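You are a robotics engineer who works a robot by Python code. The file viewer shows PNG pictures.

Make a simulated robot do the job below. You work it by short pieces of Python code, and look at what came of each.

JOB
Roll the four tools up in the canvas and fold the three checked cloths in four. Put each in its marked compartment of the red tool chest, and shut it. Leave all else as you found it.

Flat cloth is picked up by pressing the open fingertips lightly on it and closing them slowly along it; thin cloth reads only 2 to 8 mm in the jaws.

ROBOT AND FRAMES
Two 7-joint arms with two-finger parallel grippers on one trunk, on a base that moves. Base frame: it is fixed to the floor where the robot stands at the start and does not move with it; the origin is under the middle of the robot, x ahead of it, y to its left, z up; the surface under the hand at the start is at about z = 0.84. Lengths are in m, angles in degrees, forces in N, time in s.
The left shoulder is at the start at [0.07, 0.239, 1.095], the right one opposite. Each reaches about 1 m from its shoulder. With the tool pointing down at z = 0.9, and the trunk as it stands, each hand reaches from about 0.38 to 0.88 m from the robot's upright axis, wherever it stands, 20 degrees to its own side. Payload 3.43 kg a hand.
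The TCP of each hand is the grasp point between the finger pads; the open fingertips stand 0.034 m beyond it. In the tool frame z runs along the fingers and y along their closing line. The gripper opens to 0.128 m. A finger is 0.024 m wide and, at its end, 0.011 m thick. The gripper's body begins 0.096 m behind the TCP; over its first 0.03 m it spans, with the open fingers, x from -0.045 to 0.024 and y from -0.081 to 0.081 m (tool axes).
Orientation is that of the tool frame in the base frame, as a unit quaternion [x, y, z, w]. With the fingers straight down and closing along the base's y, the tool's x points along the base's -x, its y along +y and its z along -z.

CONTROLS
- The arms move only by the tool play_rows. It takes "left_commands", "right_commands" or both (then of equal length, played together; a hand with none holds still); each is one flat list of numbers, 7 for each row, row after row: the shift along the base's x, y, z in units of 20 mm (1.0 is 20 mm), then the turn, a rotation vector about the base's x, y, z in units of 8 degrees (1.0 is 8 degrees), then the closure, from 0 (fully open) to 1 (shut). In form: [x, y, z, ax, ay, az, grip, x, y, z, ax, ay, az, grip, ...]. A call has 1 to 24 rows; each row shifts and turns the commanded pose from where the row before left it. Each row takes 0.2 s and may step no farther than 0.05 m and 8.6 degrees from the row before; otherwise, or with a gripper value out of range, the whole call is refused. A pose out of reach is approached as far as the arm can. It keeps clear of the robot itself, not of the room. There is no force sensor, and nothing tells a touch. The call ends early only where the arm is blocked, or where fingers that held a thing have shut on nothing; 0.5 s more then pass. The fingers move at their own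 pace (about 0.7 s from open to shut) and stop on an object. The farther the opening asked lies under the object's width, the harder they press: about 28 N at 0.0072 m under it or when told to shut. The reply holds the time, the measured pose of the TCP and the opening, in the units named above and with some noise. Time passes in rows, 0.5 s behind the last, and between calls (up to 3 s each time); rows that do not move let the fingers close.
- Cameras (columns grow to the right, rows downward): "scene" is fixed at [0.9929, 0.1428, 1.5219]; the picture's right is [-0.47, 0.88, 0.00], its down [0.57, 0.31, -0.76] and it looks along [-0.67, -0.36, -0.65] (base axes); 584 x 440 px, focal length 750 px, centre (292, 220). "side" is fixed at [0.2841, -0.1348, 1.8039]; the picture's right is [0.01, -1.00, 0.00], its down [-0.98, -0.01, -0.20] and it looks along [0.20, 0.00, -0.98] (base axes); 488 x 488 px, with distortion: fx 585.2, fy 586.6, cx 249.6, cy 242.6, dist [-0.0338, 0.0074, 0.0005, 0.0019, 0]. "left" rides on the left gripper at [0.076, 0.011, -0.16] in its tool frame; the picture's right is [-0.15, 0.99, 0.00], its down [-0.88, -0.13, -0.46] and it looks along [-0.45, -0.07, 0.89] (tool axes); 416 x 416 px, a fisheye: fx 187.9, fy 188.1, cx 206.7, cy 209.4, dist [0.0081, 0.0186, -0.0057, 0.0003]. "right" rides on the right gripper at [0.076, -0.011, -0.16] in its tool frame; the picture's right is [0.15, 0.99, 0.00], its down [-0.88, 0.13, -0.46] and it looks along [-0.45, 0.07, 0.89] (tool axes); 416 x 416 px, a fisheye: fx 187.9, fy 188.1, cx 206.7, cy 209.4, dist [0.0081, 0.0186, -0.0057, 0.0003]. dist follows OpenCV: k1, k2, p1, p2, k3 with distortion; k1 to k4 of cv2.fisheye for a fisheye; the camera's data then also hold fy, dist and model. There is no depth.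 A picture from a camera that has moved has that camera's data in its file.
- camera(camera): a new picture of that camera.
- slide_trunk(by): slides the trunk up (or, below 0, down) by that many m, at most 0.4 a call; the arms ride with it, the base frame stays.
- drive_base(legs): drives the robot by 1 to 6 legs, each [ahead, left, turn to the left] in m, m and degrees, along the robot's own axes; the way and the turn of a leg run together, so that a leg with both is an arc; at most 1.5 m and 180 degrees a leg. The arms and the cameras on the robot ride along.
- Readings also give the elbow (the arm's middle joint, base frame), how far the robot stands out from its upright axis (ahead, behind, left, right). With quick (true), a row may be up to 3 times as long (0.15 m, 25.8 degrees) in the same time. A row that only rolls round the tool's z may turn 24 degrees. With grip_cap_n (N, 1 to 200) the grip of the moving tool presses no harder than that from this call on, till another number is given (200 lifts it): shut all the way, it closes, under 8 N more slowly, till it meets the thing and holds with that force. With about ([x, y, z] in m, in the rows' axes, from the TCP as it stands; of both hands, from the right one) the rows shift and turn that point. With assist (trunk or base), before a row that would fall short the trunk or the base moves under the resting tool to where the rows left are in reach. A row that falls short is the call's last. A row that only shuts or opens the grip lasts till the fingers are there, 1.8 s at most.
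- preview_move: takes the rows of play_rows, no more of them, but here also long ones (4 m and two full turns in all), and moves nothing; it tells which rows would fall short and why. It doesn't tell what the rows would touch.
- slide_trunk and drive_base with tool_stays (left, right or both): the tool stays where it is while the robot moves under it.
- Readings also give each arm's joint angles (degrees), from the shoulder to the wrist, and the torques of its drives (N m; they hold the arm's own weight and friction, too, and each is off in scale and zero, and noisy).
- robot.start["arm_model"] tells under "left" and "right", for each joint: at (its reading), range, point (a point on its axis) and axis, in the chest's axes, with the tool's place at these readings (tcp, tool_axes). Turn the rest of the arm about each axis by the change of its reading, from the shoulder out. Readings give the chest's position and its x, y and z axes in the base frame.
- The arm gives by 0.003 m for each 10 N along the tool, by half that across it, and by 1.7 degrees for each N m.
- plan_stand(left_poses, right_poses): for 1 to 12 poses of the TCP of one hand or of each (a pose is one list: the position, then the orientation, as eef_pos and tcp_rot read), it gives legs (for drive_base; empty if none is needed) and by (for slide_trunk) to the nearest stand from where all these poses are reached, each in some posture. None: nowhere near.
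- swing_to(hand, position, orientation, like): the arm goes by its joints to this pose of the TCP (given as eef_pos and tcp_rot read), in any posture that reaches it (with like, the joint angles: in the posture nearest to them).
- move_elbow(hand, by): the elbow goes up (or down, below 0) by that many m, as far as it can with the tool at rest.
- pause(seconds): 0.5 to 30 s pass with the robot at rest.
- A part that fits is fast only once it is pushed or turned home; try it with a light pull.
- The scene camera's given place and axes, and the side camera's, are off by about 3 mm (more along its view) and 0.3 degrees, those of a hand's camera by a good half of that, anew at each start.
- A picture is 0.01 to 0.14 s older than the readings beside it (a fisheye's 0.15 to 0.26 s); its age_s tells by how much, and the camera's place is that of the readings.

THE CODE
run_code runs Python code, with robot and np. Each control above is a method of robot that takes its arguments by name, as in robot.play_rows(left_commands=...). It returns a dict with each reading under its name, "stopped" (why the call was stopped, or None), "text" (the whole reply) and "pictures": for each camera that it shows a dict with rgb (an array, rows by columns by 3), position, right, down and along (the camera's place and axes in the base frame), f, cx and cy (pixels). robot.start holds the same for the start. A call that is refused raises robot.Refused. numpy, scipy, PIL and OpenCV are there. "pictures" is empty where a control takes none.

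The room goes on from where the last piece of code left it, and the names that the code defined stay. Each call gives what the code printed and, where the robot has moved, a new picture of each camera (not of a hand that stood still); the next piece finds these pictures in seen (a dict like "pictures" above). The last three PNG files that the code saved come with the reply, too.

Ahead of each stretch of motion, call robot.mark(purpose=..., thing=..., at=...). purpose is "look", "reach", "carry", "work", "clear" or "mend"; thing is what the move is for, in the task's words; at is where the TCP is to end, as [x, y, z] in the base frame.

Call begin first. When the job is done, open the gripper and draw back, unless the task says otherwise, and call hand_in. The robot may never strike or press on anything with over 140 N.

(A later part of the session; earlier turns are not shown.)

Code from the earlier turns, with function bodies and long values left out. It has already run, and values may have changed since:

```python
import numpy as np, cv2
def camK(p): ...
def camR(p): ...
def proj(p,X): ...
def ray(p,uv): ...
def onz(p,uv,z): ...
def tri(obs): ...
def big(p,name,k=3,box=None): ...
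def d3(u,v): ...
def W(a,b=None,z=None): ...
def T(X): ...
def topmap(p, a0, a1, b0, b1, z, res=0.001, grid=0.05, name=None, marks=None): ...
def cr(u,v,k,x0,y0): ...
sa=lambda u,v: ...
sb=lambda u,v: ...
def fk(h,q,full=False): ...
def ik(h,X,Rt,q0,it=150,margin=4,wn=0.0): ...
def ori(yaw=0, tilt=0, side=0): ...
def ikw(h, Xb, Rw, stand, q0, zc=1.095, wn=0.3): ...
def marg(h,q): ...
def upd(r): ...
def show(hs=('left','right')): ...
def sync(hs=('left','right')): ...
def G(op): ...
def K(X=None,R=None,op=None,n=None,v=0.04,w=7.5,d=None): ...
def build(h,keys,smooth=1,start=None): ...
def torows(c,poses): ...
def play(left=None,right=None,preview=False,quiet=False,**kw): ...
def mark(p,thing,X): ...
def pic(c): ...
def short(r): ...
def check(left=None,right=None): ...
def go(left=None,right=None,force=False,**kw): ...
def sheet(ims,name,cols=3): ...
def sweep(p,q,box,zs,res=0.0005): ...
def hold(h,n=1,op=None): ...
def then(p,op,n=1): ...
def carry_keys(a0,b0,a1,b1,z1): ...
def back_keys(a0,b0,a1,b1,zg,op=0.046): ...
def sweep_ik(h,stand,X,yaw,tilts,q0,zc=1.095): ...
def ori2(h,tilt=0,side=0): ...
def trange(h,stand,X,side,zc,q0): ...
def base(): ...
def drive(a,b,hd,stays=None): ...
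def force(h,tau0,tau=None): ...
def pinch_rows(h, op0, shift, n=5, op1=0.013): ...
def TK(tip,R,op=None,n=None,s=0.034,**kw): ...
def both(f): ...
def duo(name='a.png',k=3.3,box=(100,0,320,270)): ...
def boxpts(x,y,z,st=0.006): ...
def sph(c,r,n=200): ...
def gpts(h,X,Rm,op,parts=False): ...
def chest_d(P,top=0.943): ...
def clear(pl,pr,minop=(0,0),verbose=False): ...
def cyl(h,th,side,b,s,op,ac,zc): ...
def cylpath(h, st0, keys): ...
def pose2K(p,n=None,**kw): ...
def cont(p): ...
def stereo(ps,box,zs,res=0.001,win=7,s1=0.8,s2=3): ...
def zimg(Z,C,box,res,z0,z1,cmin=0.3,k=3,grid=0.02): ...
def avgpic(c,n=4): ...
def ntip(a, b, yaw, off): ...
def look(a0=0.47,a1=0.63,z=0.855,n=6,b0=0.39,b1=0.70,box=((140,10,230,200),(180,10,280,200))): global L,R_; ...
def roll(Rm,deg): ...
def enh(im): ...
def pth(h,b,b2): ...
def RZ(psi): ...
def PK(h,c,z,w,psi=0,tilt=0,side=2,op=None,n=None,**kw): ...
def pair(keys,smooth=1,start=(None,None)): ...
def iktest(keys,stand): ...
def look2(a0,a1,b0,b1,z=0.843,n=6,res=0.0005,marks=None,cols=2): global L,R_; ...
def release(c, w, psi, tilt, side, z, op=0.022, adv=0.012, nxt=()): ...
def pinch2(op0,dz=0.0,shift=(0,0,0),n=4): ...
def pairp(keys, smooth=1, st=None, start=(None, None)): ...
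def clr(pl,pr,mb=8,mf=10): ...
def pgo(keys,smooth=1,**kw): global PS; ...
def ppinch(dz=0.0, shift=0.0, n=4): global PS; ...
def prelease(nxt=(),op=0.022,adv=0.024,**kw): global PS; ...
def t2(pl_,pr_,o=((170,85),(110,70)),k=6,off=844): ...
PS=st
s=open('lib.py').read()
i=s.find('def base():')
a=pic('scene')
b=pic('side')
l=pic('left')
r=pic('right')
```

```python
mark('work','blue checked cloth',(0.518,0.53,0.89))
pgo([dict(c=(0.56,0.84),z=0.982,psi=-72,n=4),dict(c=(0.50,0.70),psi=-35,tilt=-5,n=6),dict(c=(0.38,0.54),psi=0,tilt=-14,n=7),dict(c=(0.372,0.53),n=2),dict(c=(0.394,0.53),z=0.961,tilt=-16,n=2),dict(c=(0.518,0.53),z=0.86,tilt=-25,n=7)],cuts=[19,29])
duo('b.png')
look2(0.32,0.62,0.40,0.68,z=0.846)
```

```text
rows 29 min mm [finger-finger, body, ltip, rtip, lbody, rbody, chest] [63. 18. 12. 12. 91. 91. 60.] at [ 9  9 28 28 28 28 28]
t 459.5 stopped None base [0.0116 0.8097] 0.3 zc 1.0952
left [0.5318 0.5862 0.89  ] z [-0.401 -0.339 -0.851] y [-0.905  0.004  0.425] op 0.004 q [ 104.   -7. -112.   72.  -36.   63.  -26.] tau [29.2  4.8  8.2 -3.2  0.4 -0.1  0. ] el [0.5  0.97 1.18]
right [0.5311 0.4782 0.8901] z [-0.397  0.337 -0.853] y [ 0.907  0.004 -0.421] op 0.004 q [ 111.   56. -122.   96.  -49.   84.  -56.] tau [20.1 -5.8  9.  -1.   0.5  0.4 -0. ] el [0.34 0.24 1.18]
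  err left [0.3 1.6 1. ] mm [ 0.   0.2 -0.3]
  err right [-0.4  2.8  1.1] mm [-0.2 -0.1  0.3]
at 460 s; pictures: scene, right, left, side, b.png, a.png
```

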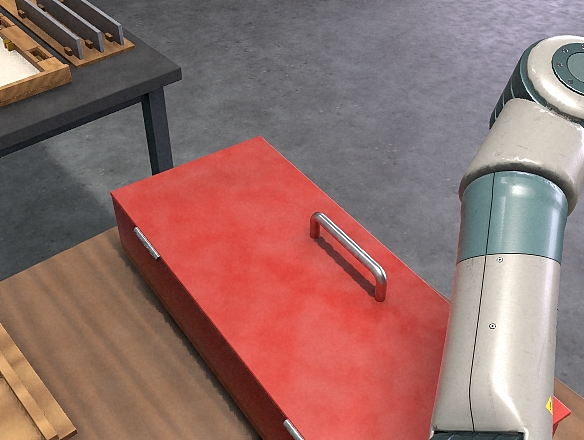

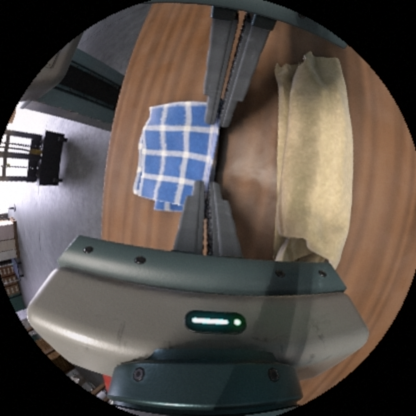

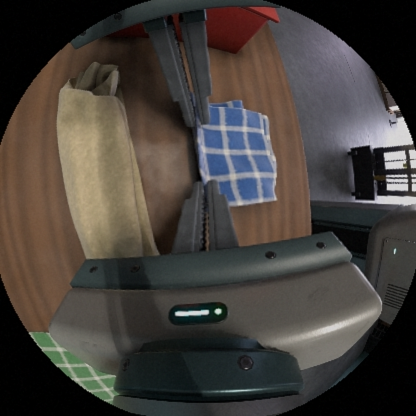

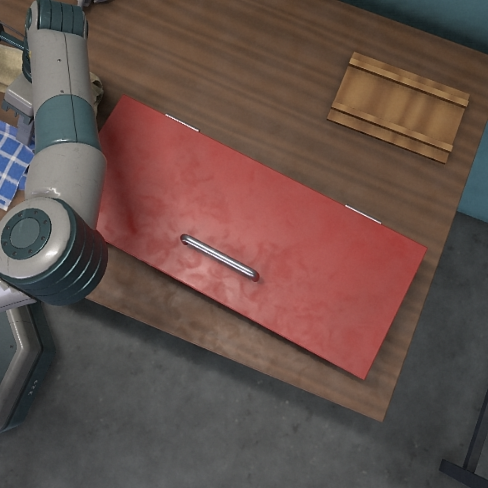

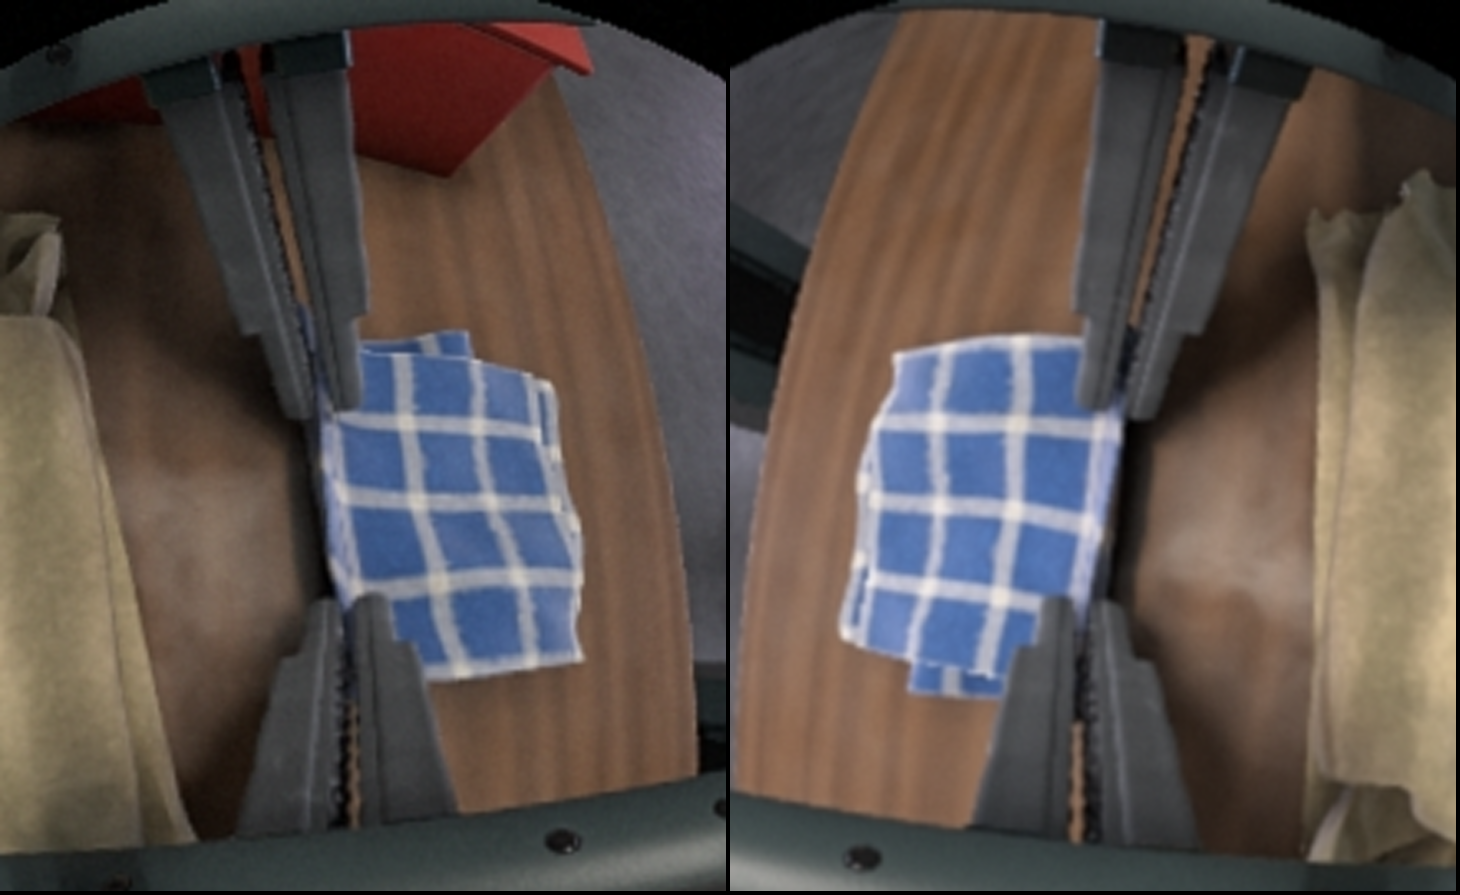

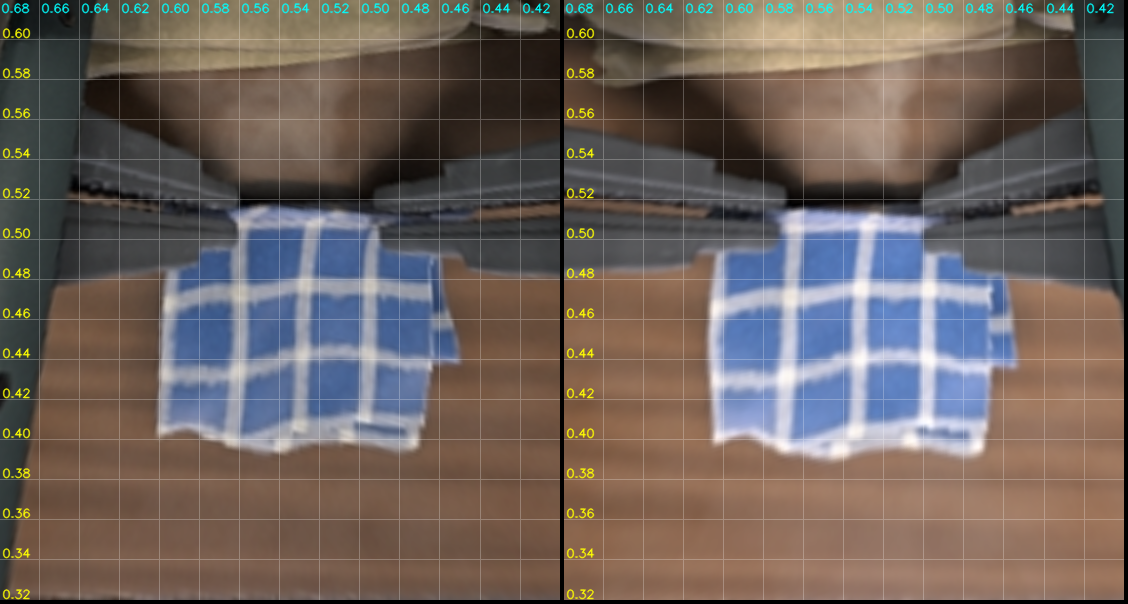

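```python
L,R_=avgpic('left',12),avgpic('right',12); S=avgpic('side',8)
def crop(p,x0,y0,x1,y1,k): return cv2.resize(p['rgb'][y0:y1,x0:x1],None,fx=k,fy=k,interpolation=cv2.INTER_CUBIC)
sheet([crop(L,185,85,295,215,6),crop(R_,120,90,230,220,6)],'a.png',2)
sheet([crop(S,0,90,90,230,5)],'b.png',1)
```

```text
at 460 s; pictures: a.png, b.png
```

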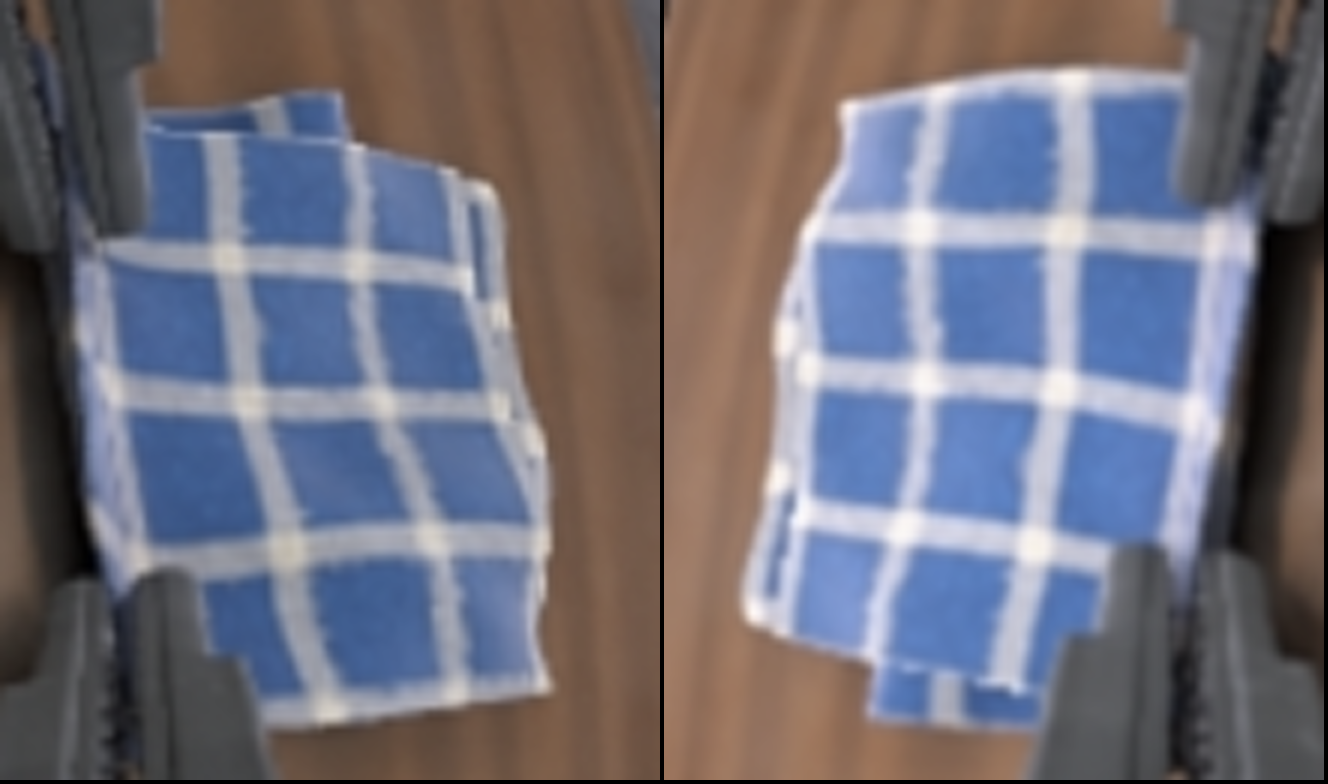

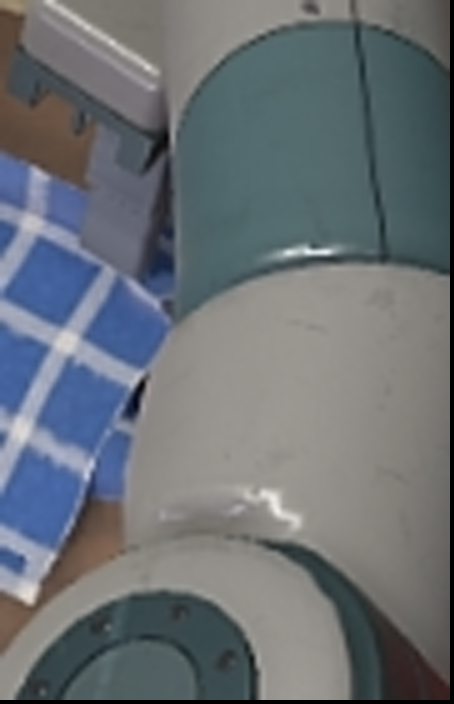

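```python
mark('clear','blue checked cloth',(0.57,0.57,0.97))
prelease([dict(c=(0.575,0.575),z=0.94,tilt=-16,w=0.06,op=0.03,n=2)])
L,R_=avgpic('left',10),avgpic('right',10)
sheet([topmap(x,0.34,0.62,0.40,0.68,0.848,0.0005,0.02) for x in (L,R_)],'a.png',2)
sheet([L['rgb'],R_['rgb']],'b.png',2)
```

```text
rows 9 min mm [finger-finger, body, ltip, rtip, lbody, rbody, chest] [63. 19.  7.  7. 91. 91. 60.] at [1 5 2 2 0 0 0]
t 462.6 stopped None base [0.0116 0.8097] 0.3 zc 1.0953
left [0.5843 0.6473 0.9712] z [-0.256 -0.342 -0.904] y [-0.962 -0.     0.272] op 0.0298 q [ 112.    0. -111.   75.  -38.   65.  -28.] tau [30.3  4.9  8.  -3.5  0.5 -0.3  0. ] el [0.49 1.03 1.25]
right [0.584  0.5052 0.9722] z [-0.261  0.344 -0.902] y [ 0.961  0.007 -0.275] op 0.03 q [ 117.   52. -118.   92.  -48.   85.  -55.] tau [21.6 -7.4  9.6 -1.9  0.8  0.2  0.1] el [0.35 0.26 1.22]
  err left [0.5 0.7 0.5] mm [ 0.  -0.2 -0. ]
  err right [0.1 1.9 1.5] mm [ 0.2 -0.   0.4]
at 463 s; pictures: scene, right, left, side, a.png, b.png
```

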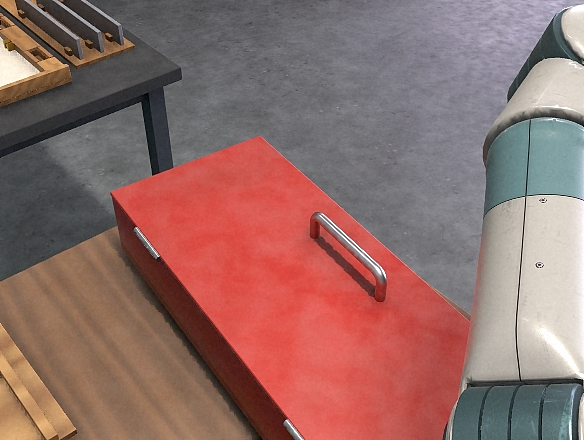

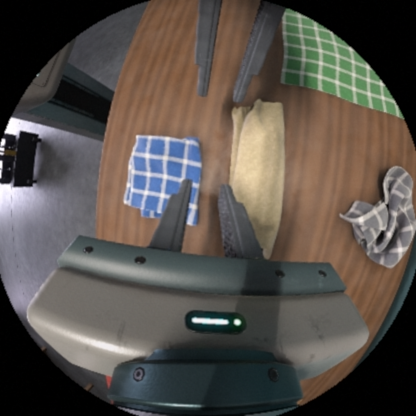

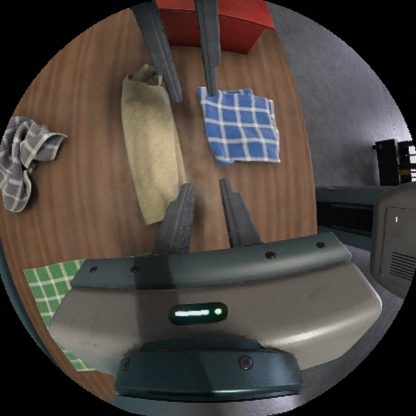

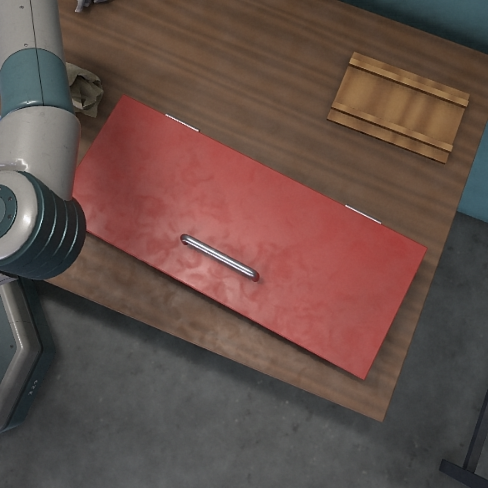

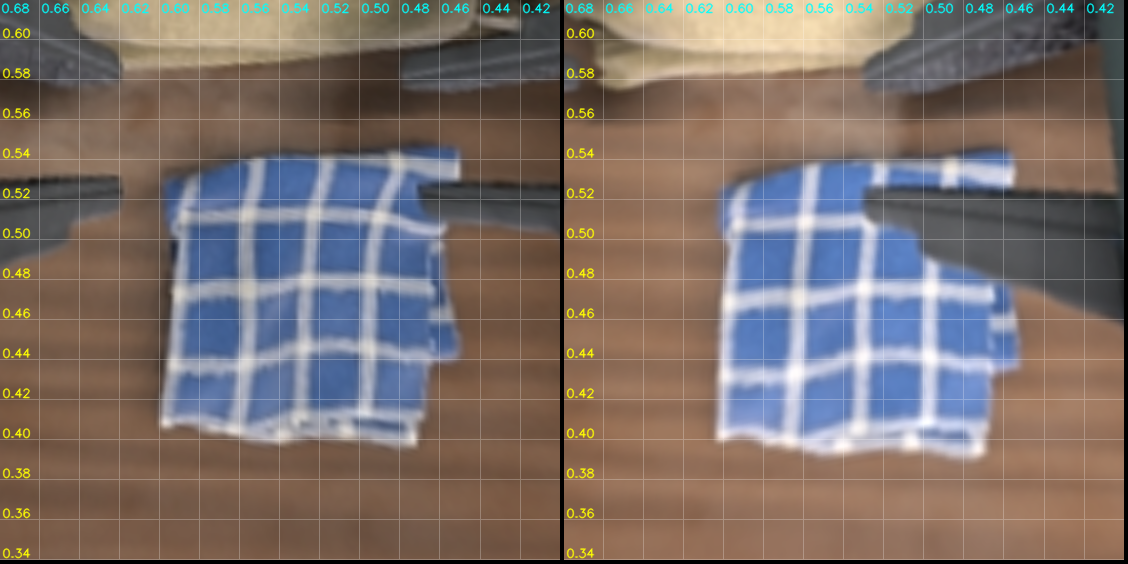

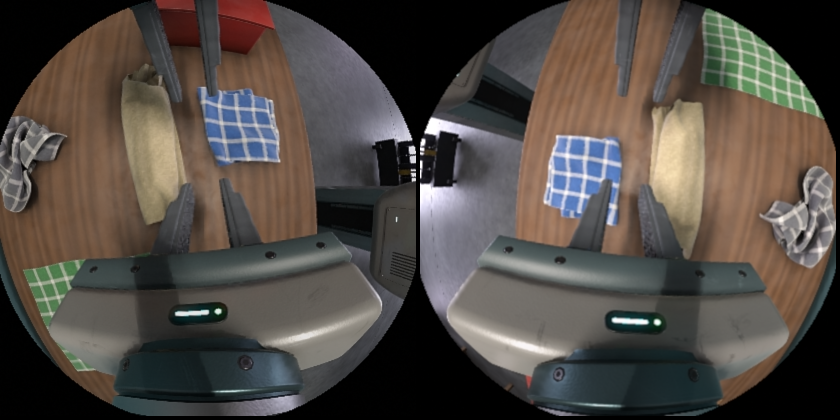

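```python
keys=[dict(c=(0.72,0.78),z=0.94,tilt=-5,w=0.105,side=8,op=0.04,n=7),dict(c=(0.79,0.858),z=0.875,tilt=0,w=0.1245,side=2,psi=-2,op=0.044,n=4),dict(z=0.839,n=1)]
(pl,pr),st=pairp(keys); clr(pl,pr); print(check(pl,pr))
iktest([dict(PS,c=(0.72,0.78),z=0.94,tilt=-5,w=0.105,side=8),dict(PS,c=(0.79,0.858),z=0.839,tilt=0,w=0.1245,side=2,psi=-2),dict(PS,c=(0.78,0.858),z=0.92,tilt=0,w=0.1245,side=2,psi=-2),dict(PS,c=(0.74,0.87),z=0.995,tilt=0,w=0.1245,side=2,psi=-2)],base())
sheet([topmap(x,0.6,1.0,0.66,1.06,0.841,0.0007,0.02) for x in (L,R_)],'a.png',2)
```

```text
rows 13 min mm [finger-finger, body, ltip, rtip, lbody, rbody, chest] [104.  44.  -1.  -1. 127. 127. 144.] at [ 0 12 12 12 12 12  0]
True
(0.72, 0.78) 0 left e0 q[104, 16, -100, 63, -66, 89, -44] el[0.48, 1.14, 1.19] right e0 q[104, 23, -100, 67, -67, 89, -47] el[0.47, 0.43, 1.19]
(0.79, 0.858) -2 left e0 q[94, 17, -98, 50, -81, 86, -59] el[0.49, 1.15, 1.12] right e0 q[94, 10, -98, 49, -81, 86, -48] el[0.51, 0.53, 1.12]
(0.78, 0.858) -2 left e0 q[101, 17, -100, 52, -76, 91, -58] el[0.49, 1.15, 1.17] right e0 q[101, 10, -100, 51, -75, 90, -48] el[0.5, 0.53, 1.18]
(0.74, 0.87) -2 left e0 q[110, 22, -103, 62, -70, 93, -54] el[0.46, 1.19, 1.23] right e0 q[110, 12, -102, 60, -68, 92, -42] el[0.48, 0.51, 1.23]
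at 463 s; pictures: scene, side, a.png
```

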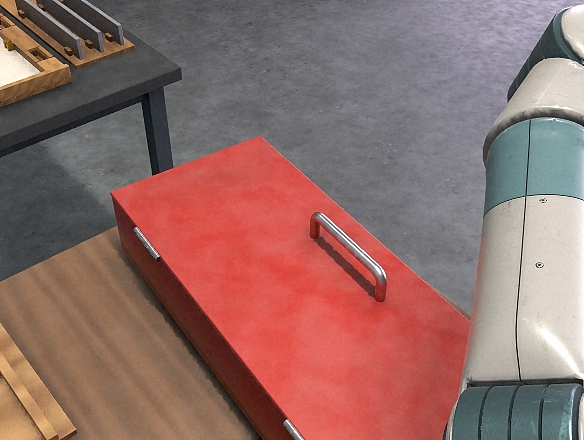

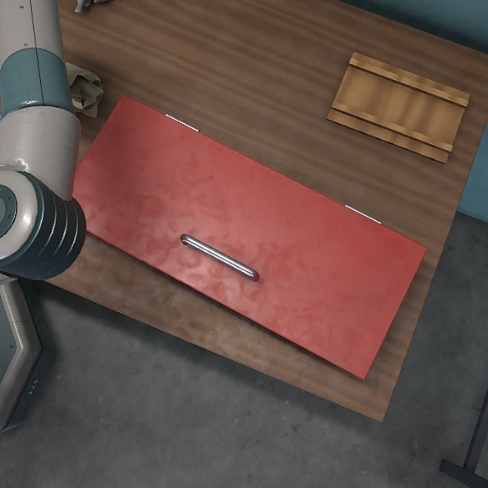

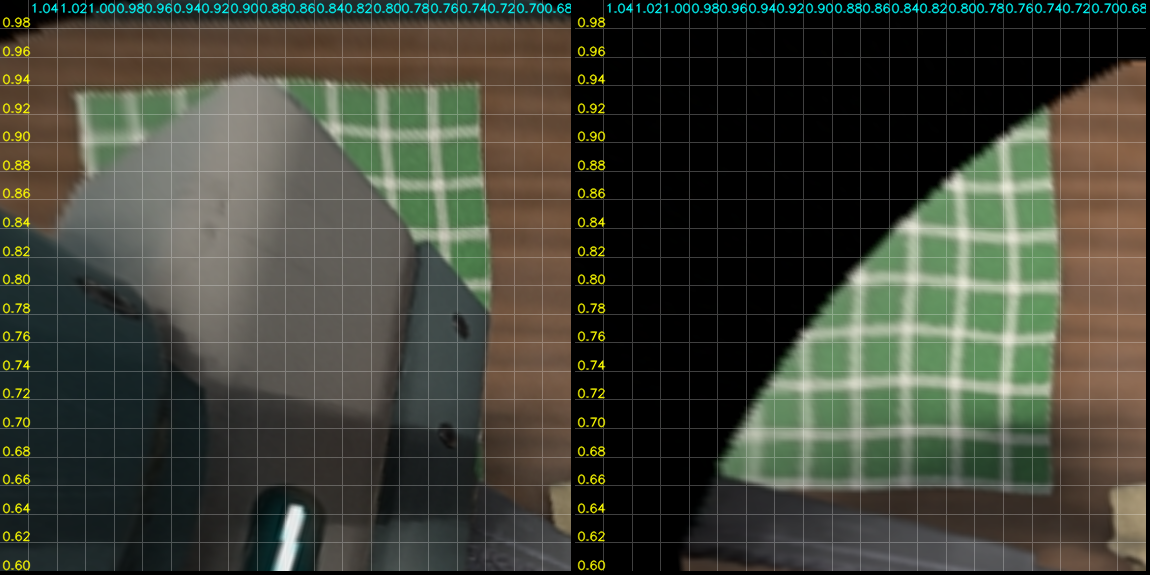

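```python
mark('reach','green checked cloth',(0.795,0.86,0.91))
pgo([dict(c=(0.72,0.78),z=0.94,tilt=-5,w=0.105,side=8,op=0.04,n=7),dict(c=(0.795,0.86),z=0.872,tilt=0,w=0.1245,side=2,psi=0,op=0.044,n=4)])
look2(0.63,0.97,0.69,1.03,z=0.8415,res=0.0005,marks=[(0.795,0.9845),(0.795,0.7355)])
```

```text
rows 12 min mm [finger-finger, body, ltip, rtip, lbody, rbody, chest] [104.  44.  32.  32. 160. 160. 144.] at [ 0 11 11 11 11 11  0]
t 466.5 stopped None base [0.0116 0.8097] 0.3 zc 1.0945
left [0.7957 0.9861 0.9069] z [-0.003 -0.037 -0.999] y [-1.    -0.002  0.003] op 0.0429 q [ 107.   15. -124.   55.  -57.   76.  -59.] tau [33.4 -0.8  7.  -4.8  0.1 -0.1 -0.1] el [0.49 1.14 1.2 ]
right [0.7946 0.7367 0.9073] z [ 0.006  0.037 -0.999] y [1.    0.004 0.006] op 0.0431 q [ 105.    7. -118.   50.  -60.   78.  -54.] tau [31.4  0.4  6.2 -3.1  0.2  0.   0.1] el [0.5  0.55 1.19]
  err left [0.7 0.4 0.9] mm [-0.1  0.2  0.1]
  err right [-0.4  2.4  1.3] mm [ 0.1 -0.3  0.2]
at 467 s; pictures: scene, right, left, side, a.png
```

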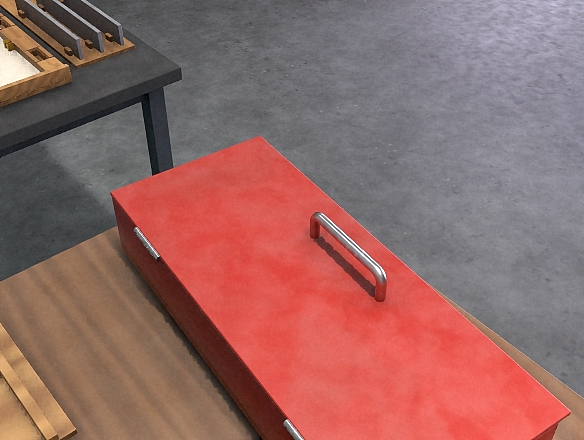

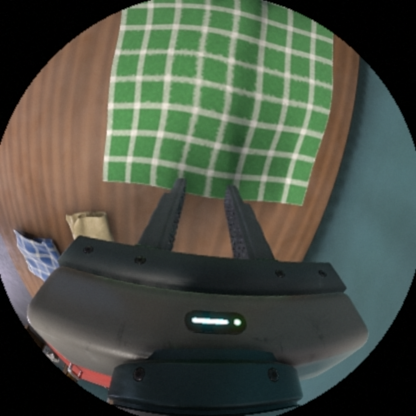

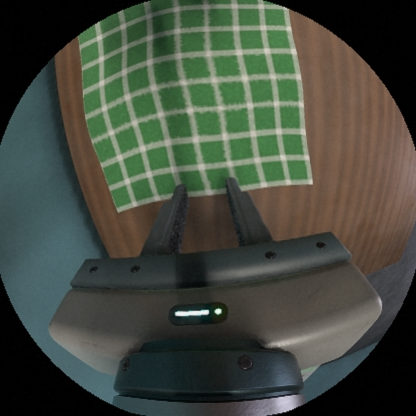

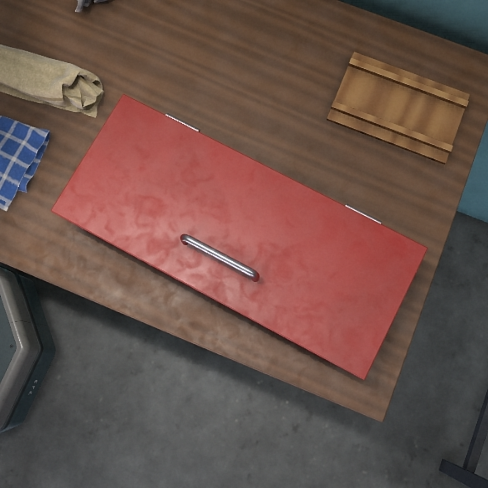

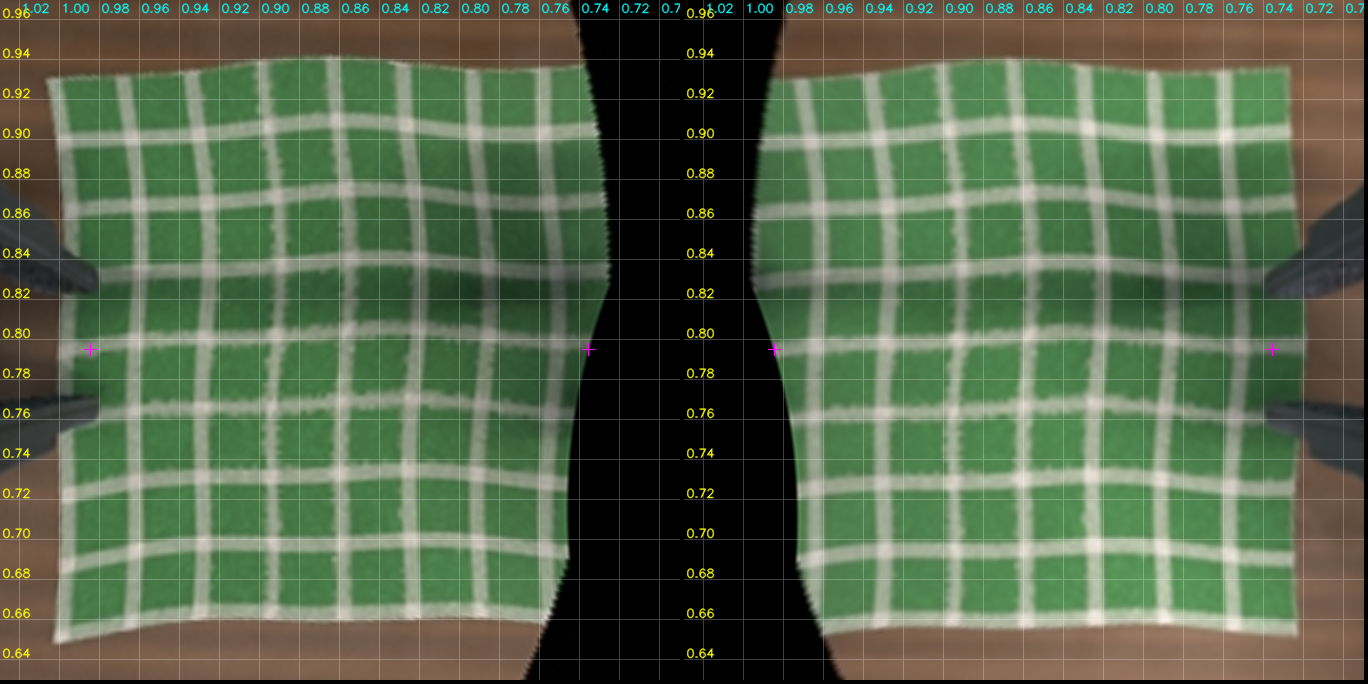

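```python
mark('reach','green checked cloth',(0.7917,0.8582,0.873))
pgo([dict(c=(0.7917,0.8582),z=0.849,psi=0.8,n=2),dict(z=0.8393,n=2)])
ppinch(n=8)
mark('work','green checked cloth',(0.78,0.86,0.93))
pgo([dict(c=(0.783,0.86),z=0.895,n=3)])
duo('b.png',k=2.2,box=(50,0,370,290))
```

```text
rows 5 min mm [finger-finger, body, ltip, rtip, lbody, rbody, chest] [225.  44.  -1.  -1. 128. 128. 380.] at [1 0 4 4 4 4 4]
t 468.0 stopped None base [0.0116 0.8097] 0.3 zc 1.0949
left [0.7907 0.9848 0.8757] z [-0.003 -0.037 -0.999] y [-1.    -0.01   0.003] op 0.0429 q [ 106.   16. -124.   57.  -59.   73.  -57.] tau [30.5 -0.2  6.2 -4.1  0.  -0.  -0.1] el [0.49 1.15 1.19]
right [0.7931 0.7344 0.8758] z [ 0.006  0.037 -0.999] y [1.    0.012 0.006] op 0.0431 q [ 103.    7. -120.   52.  -60.   75.  -54.] tau [29.5 -0.3  5.8 -3.4  0.2  0.4 -0.1] el [0.51 0.55 1.18]
  err left [0.7 0.9 2.4] mm [-0.1  0.2 -0.2]
  err right [-0.3  1.9  2.5] mm [ 0.1 -0.3 -0.1]
t 470.5 stopped None base [0.0116 0.8097] 0.3 zc 1.0948
left [0.7902 0.9846 0.8757] z [-0.003 -0.034 -0.999] y [-1.    -0.01   0.004] op 0.0025 q [ 106.   16. -124.   57.  -59.   73.  -57.] tau [31.   1.1  6.4 -3.9 -0.  -0.1 -0.1] el [0.49 1.15 1.19]
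right [0.7935 0.7349 0.8756] z [-0.003  0.031 -1.   ] y [ 1.     0.017 -0.003] op 0.0025 q [ 103.    7. -120.   51.  -60.   76.  -54.] tau [29.  -0.6  5.6 -3.3  0.2  0.2 -0. ] el [0.51 0.55 1.18]
  err left [0.3 0.7 2.4] mm [ 0.1  0.2 -0.2]
  err right [0.  2.3 2.3] mm [-0.2  0.2  0.2]
rows 4 min mm [finger-finger, body, ltip, rtip, lbody, rbody, chest] [225.  44.   8.   8. 137. 137. 381.] at [1 1 0 0 0 0 0]
t 471.9 stopped None base [0.0116 0.8097] 0.3 zc 1.0947
left [0.7822 0.9861 0.93  ] z [-0.006 -0.037 -0.999] y [-1.    -0.01   0.006] op 0.0025 q [ 110.   17. -124.   59.  -56.   77.  -57.] tau [34.   0.3  6.8 -4.  -0.  -0.2  0.1] el [0.48 1.15 1.22]
right [0.7846 0.7366 0.93  ] z [-0.004  0.034 -0.999] y [ 1.     0.017 -0.003] op 0.0025 q [ 107.    8. -119.   53.  -59.   80.  -53.] tau [31.1  0.7  6.7 -3.8  0.2  0.2 -0. ] el [0.5  0.54 1.21]
  err left [1.  0.5 1. ] mm [-0.1  0.3 -0.2]
  err right [-0.1  2.2  1. ] mm [-0.1  0.2  0.2]
at 472 s; pictures: scene, right, left, side, b.png
```

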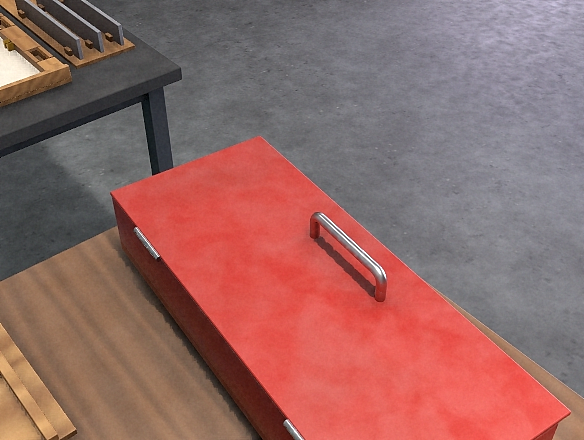

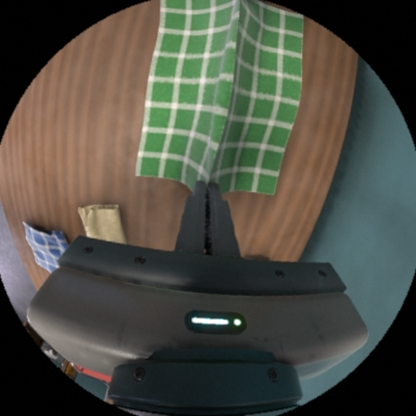

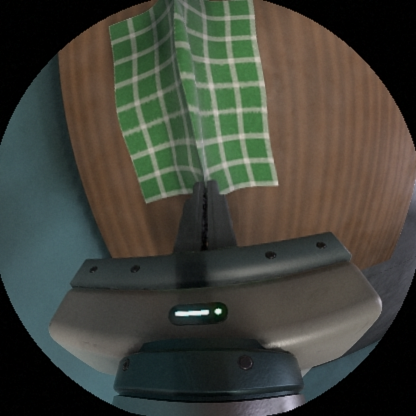

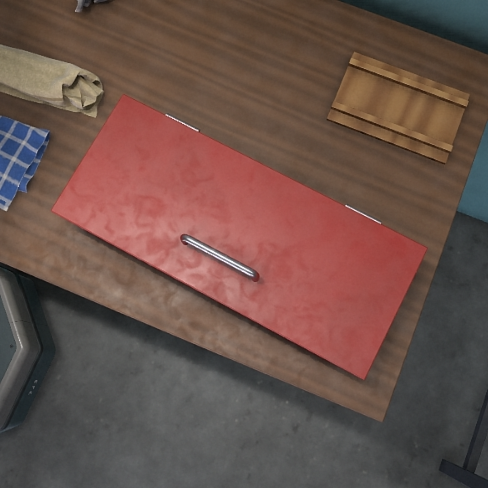

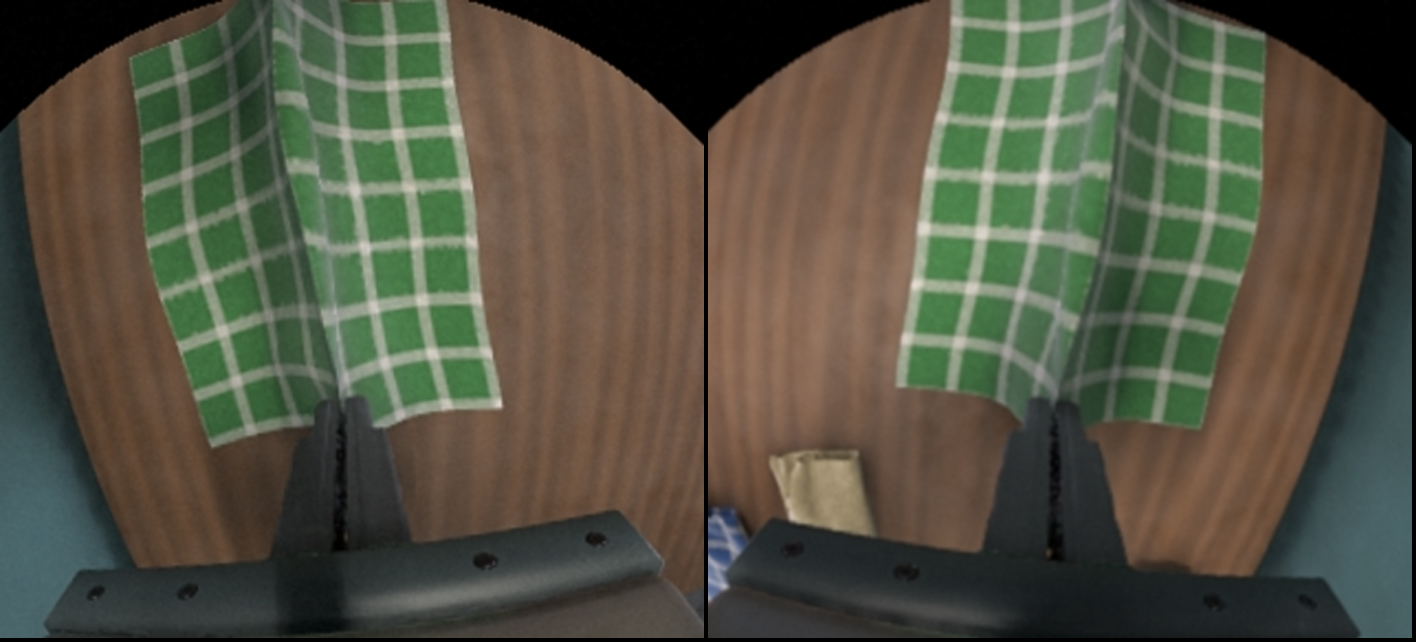

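```python
mark('work','green checked cloth',(0.60,0.888,0.886))
pgo([dict(c=(0.74,0.866),z=0.995,psi=0.4,n=4),dict(c=(0.43,0.888),psi=0,tilt=-8,n=10),dict(c=(0.43,0.888),n=2),dict(c=(0.46,0.888),z=0.97,tilt=-12,n=2),dict(c=(0.60,0.888),z=0.855,tilt=-25,n=7)],cuts=[16,26])
look2(0.42,0.66,0.72,1.06,z=0.844,res=0.0005)
```

```text
rows 26 min mm [finger-finger, body, ltip, rtip, lbody, rbody, chest] [225.  44.  10.  10. 100. 100. 381.] at [ 1  0 25 25 25 25 24]
t 478.8 stopped None base [0.0116 0.8097] 0.3 zc 1.0949
left [0.6148 1.0138 0.8878] z [-0.419 -0.038 -0.907] y [-0.908  0.006  0.419] op 0.0025 q [ 110.   27. -124.   82.  -49.   86.  -49.] tau [29.3 -1.7  7.6 -3.4  0.3  0.2 -0.1] el [0.46 1.23 1.21]
right [0.6136 0.7638 0.888 ] z [-0.416  0.037 -0.908] y [ 0.909  0.005 -0.416] op 0.0025 q [ 107.   13. -118.   76.  -46.   85.  -40.] tau [28.1 -0.4  7.8 -3.   0.6  0.6 -0. ] el [0.5  0.51 1.2 ]
  err left [0.4 0.1 2. ] mm [-0.3 -0.2 -0.2]
  err right [-0.8  1.4  2.2] mm [ 0.2 -0.4  0.2]
at 479 s; pictures: scene, right, left, side, a.png
```

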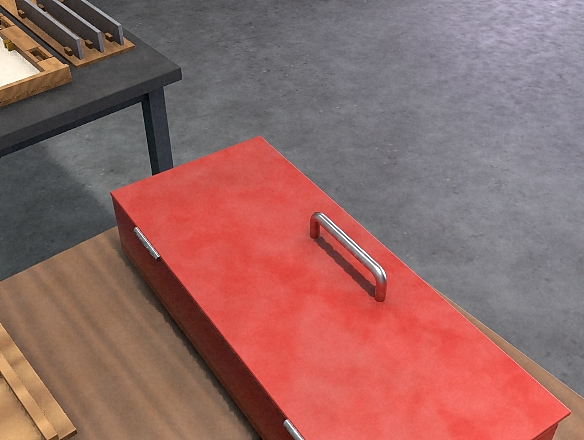

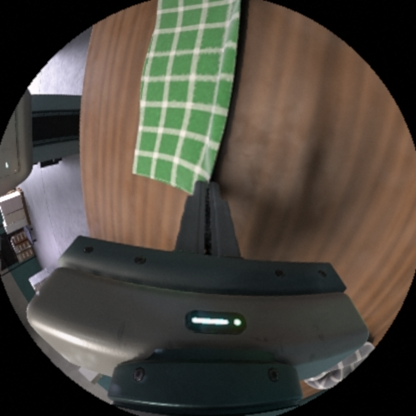

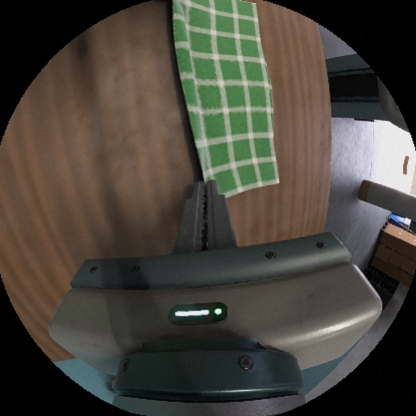

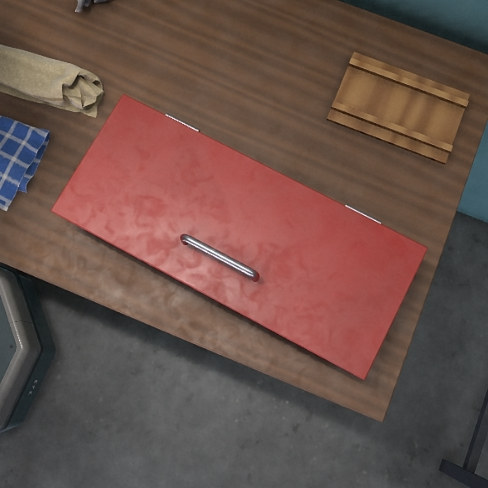

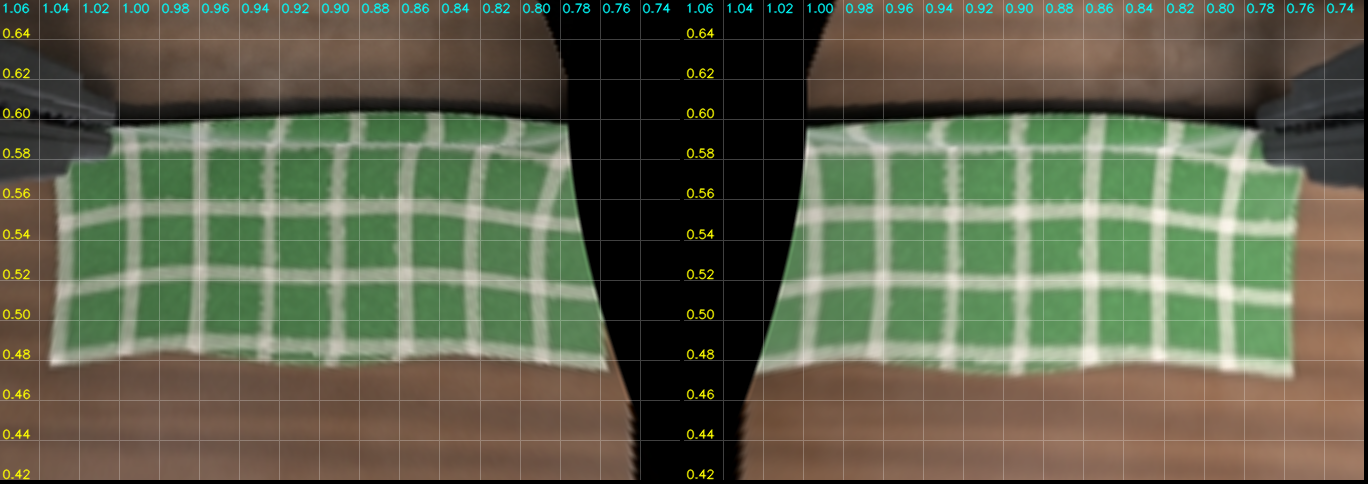

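```python
mark('reach','green checked cloth',(0.548,0.894,0.91))
prelease([dict(c=(0.60,0.89),z=0.915,psi=-35,tilt=-12,w=0.095,side=12,op=0.04,n=6),dict(c=(0.549,0.894),z=0.895,psi=-80,tilt=0,w=0.047,side=20,op=0.059,n=7),dict(c=(0.548,0.894),z=0.876,psi=-89,w=0.043,n=2)])
look2(0.44,0.66,0.72,1.06,z=0.844,res=0.0005)
duo('b.png',k=2.6,box=(70,0,350,270))
```

```text
rows 22 min mm [finger-finger, body, ltip, rtip, lbody, rbody, chest] [ 63.  19.   5.   5. 100. 100. 380.] at [21 21  2  2  0  0 11]
t 484.9 stopped None base [0.0116 0.8097] 0.3 zc 1.0941
left [0.6029 0.8956 0.9096] z [-0.339 -0.011 -0.941] y [-0.021  1.    -0.004] op 0.0595 q [ 104.   20. -106.   84.  -59.   90. -120.] tau [30.1  0.6  8.9 -2.1  0.3  0.2 -0.1] el [0.49 1.17 1.18]
right [0.4926 0.8953 0.9101] z [ 0.34   0.002 -0.941] y [ 0.022 -1.     0.006] op 0.0595 q [ 138.  -10. -129.  118.  -79.   40.  112.] tau [18.7  8.   3.7 -3.8 -0.1  0.3 -0. ] el [0.38 0.68 1.39]
  err left [0.3 0.6 1.7] mm [-0.2 -0.1  0.2]
  err right [-0.8  2.3  2.2] mm [-0.4  0.1  0.2]
at 485 s; pictures: scene, right, left, side, a.png, b.png
```

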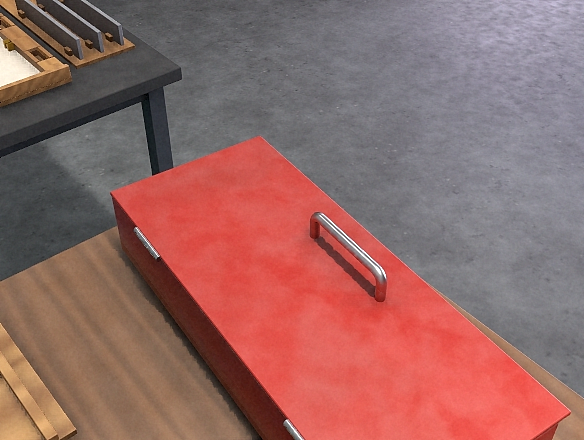

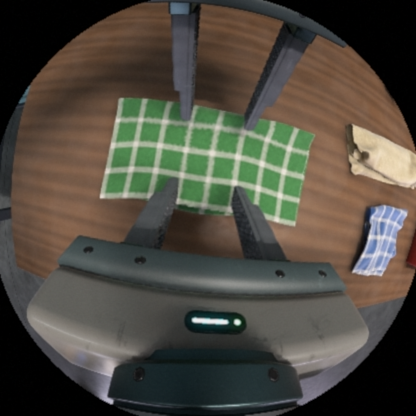

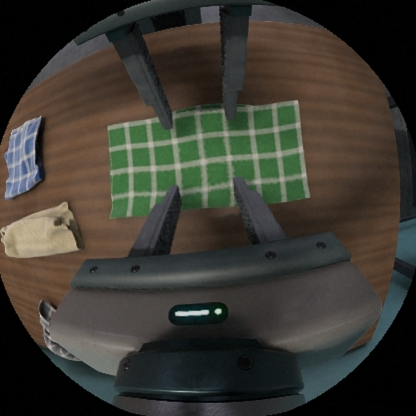

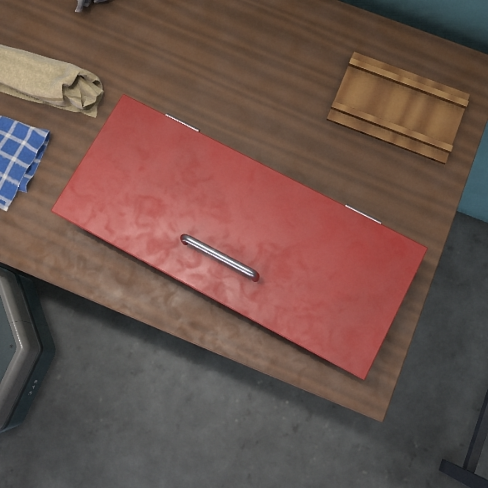

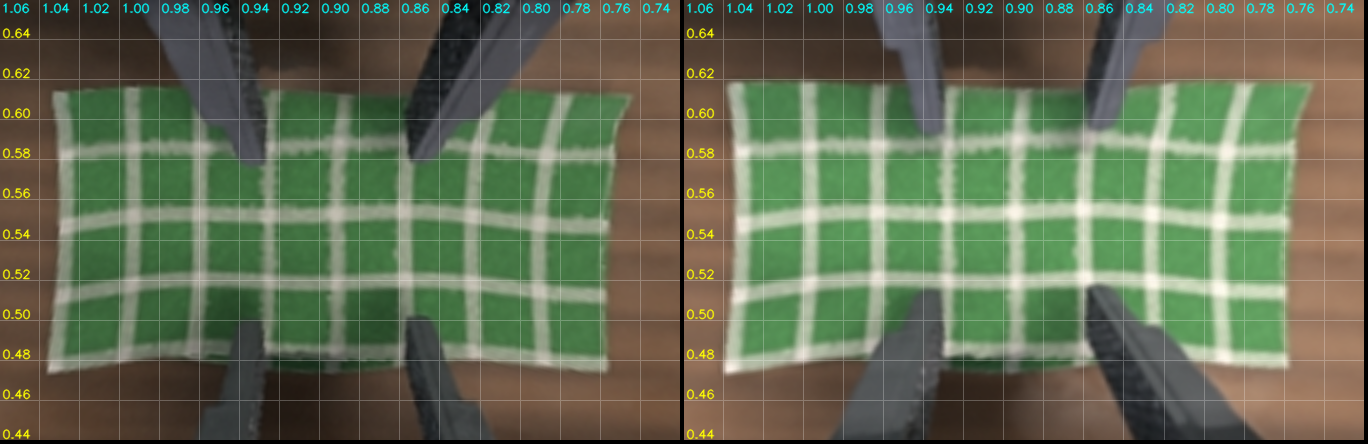

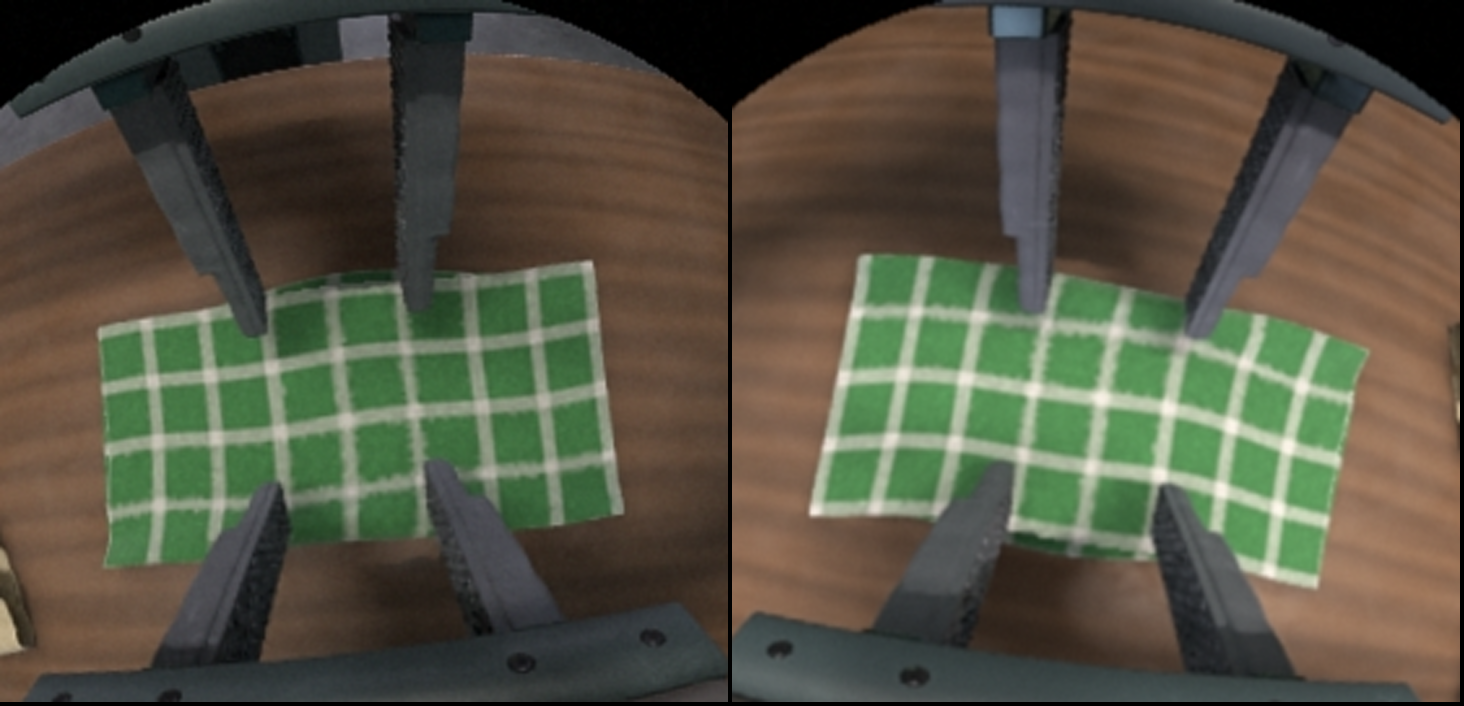

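```python
mark('reach','green checked cloth',(0.551,0.8936,0.876))
pgo([dict(c=(0.551,0.8936),z=0.853,psi=-90.2,w=0.0412,n=2),dict(z=0.8437,n=2)])
ppinch(n=9)
mark('work','green checked cloth',(0.551,0.89,0.932))
pgo([dict(c=(0.551,0.8925),z=0.90,n=3)])
duo('b.png',k=2.6,box=(70,0,350,270))
```

```text
rows 5 min mm [finger-finger, body, ltip, rtip, lbody, rbody, chest] [ 60.  15.  -0.  -0. 110. 110. 465.] at [2 2 4 4 4 4 4]
t 486.8 stopped None base [0.0116 0.8097] 0.3 zc 1.0947
left [0.605  0.8936 0.8778] z [-0.343 -0.001 -0.939] y [ 0.006  1.    -0.003] op 0.0593 q [ 101.   20. -107.   83.  -61.   88. -121.] tau [29.5  1.1  8.1 -1.1  0.1  0.1 -0.2] el [0.49 1.17 1.16]
right [0.4973 0.8957 0.8782] z [ 0.338 -0.005 -0.941] y [-0.003 -1.     0.004] op 0.0583 q [ 130.   -8. -126.  118.  -88.   47.  119.] tau [18.5  5.9  4.8 -2.7  0.1  0.3 -0. ] el [0.42 0.66 1.35]
  err left [1.2 0.2 2.2] mm [-0.2  0.  -0.1]
  err right [-0.9  1.9  2.6] mm [-0.2  0.2  0. ]
t 494.1 stopped None base [0.0116 0.8097] 0.3 zc 1.0946
left [0.605  0.8938 0.8779] z [-0.347  0.    -0.938] y [ 0.008  1.    -0.003] op 0.004 q [ 101.   19. -107.   83.  -61.   89. -122.] tau [29.5  0.5  8.5 -2.4  0.  -0.4 -0.2] el [0.49 1.17 1.16]
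right [0.4976 0.8956 0.8784] z [ 0.342 -0.006 -0.94 ] y [-0.003 -1.     0.005] op 0.0044 q [ 130.   -8. -126.  118.  -89.   48.  119.] tau [18.7  5.2  4.8 -2.5  0.2  0.1  0. ] el [0.42 0.66 1.35]
  err left [1.2 0.4 2.3] mm [-0.2  0.3 -0.3]
  err right [-0.5  1.8  2.8] mm [-0.3 -0.   0. ]
rows 4 min mm [finger-finger, body, ltip, rtip, lbody, rbody, chest] [ 60.  15.   9.   9. 120. 120. 465.] at [2 1 0 0 0 0 0]
t 495.4 stopped None base [0.0116 0.8097] 0.3 zc 1.0946
left [0.6045 0.8928 0.9331] z [-0.342 -0.004 -0.94 ] y [-0.001  1.    -0.004] op 0.0032 q [ 105.   20. -106.   83.  -57.   92. -121.] tau [30.6  0.3  8.5 -2.9  0.1  0.2 -0. ] el [0.49 1.17 1.2 ]
right [0.4974 0.8945 0.9333] z [ 0.342 -0.006 -0.94 ] y [-0.001 -1.     0.006] op 0.0044 q [ 134.   -5. -122.  117.  -81.   51.  112.] tau [19.5  6.1  5.8 -3.6  0.2  0.3 -0. ] el [0.4  0.64 1.38]
  err left [0.7 0.4 1.2] mm [-0.2  0.   0.2]
  err right [-0.7  1.8  1.4] mm [-0.3 -0.   0.1]
at 495 s; pictures: scene, right, left, side, b.png
```

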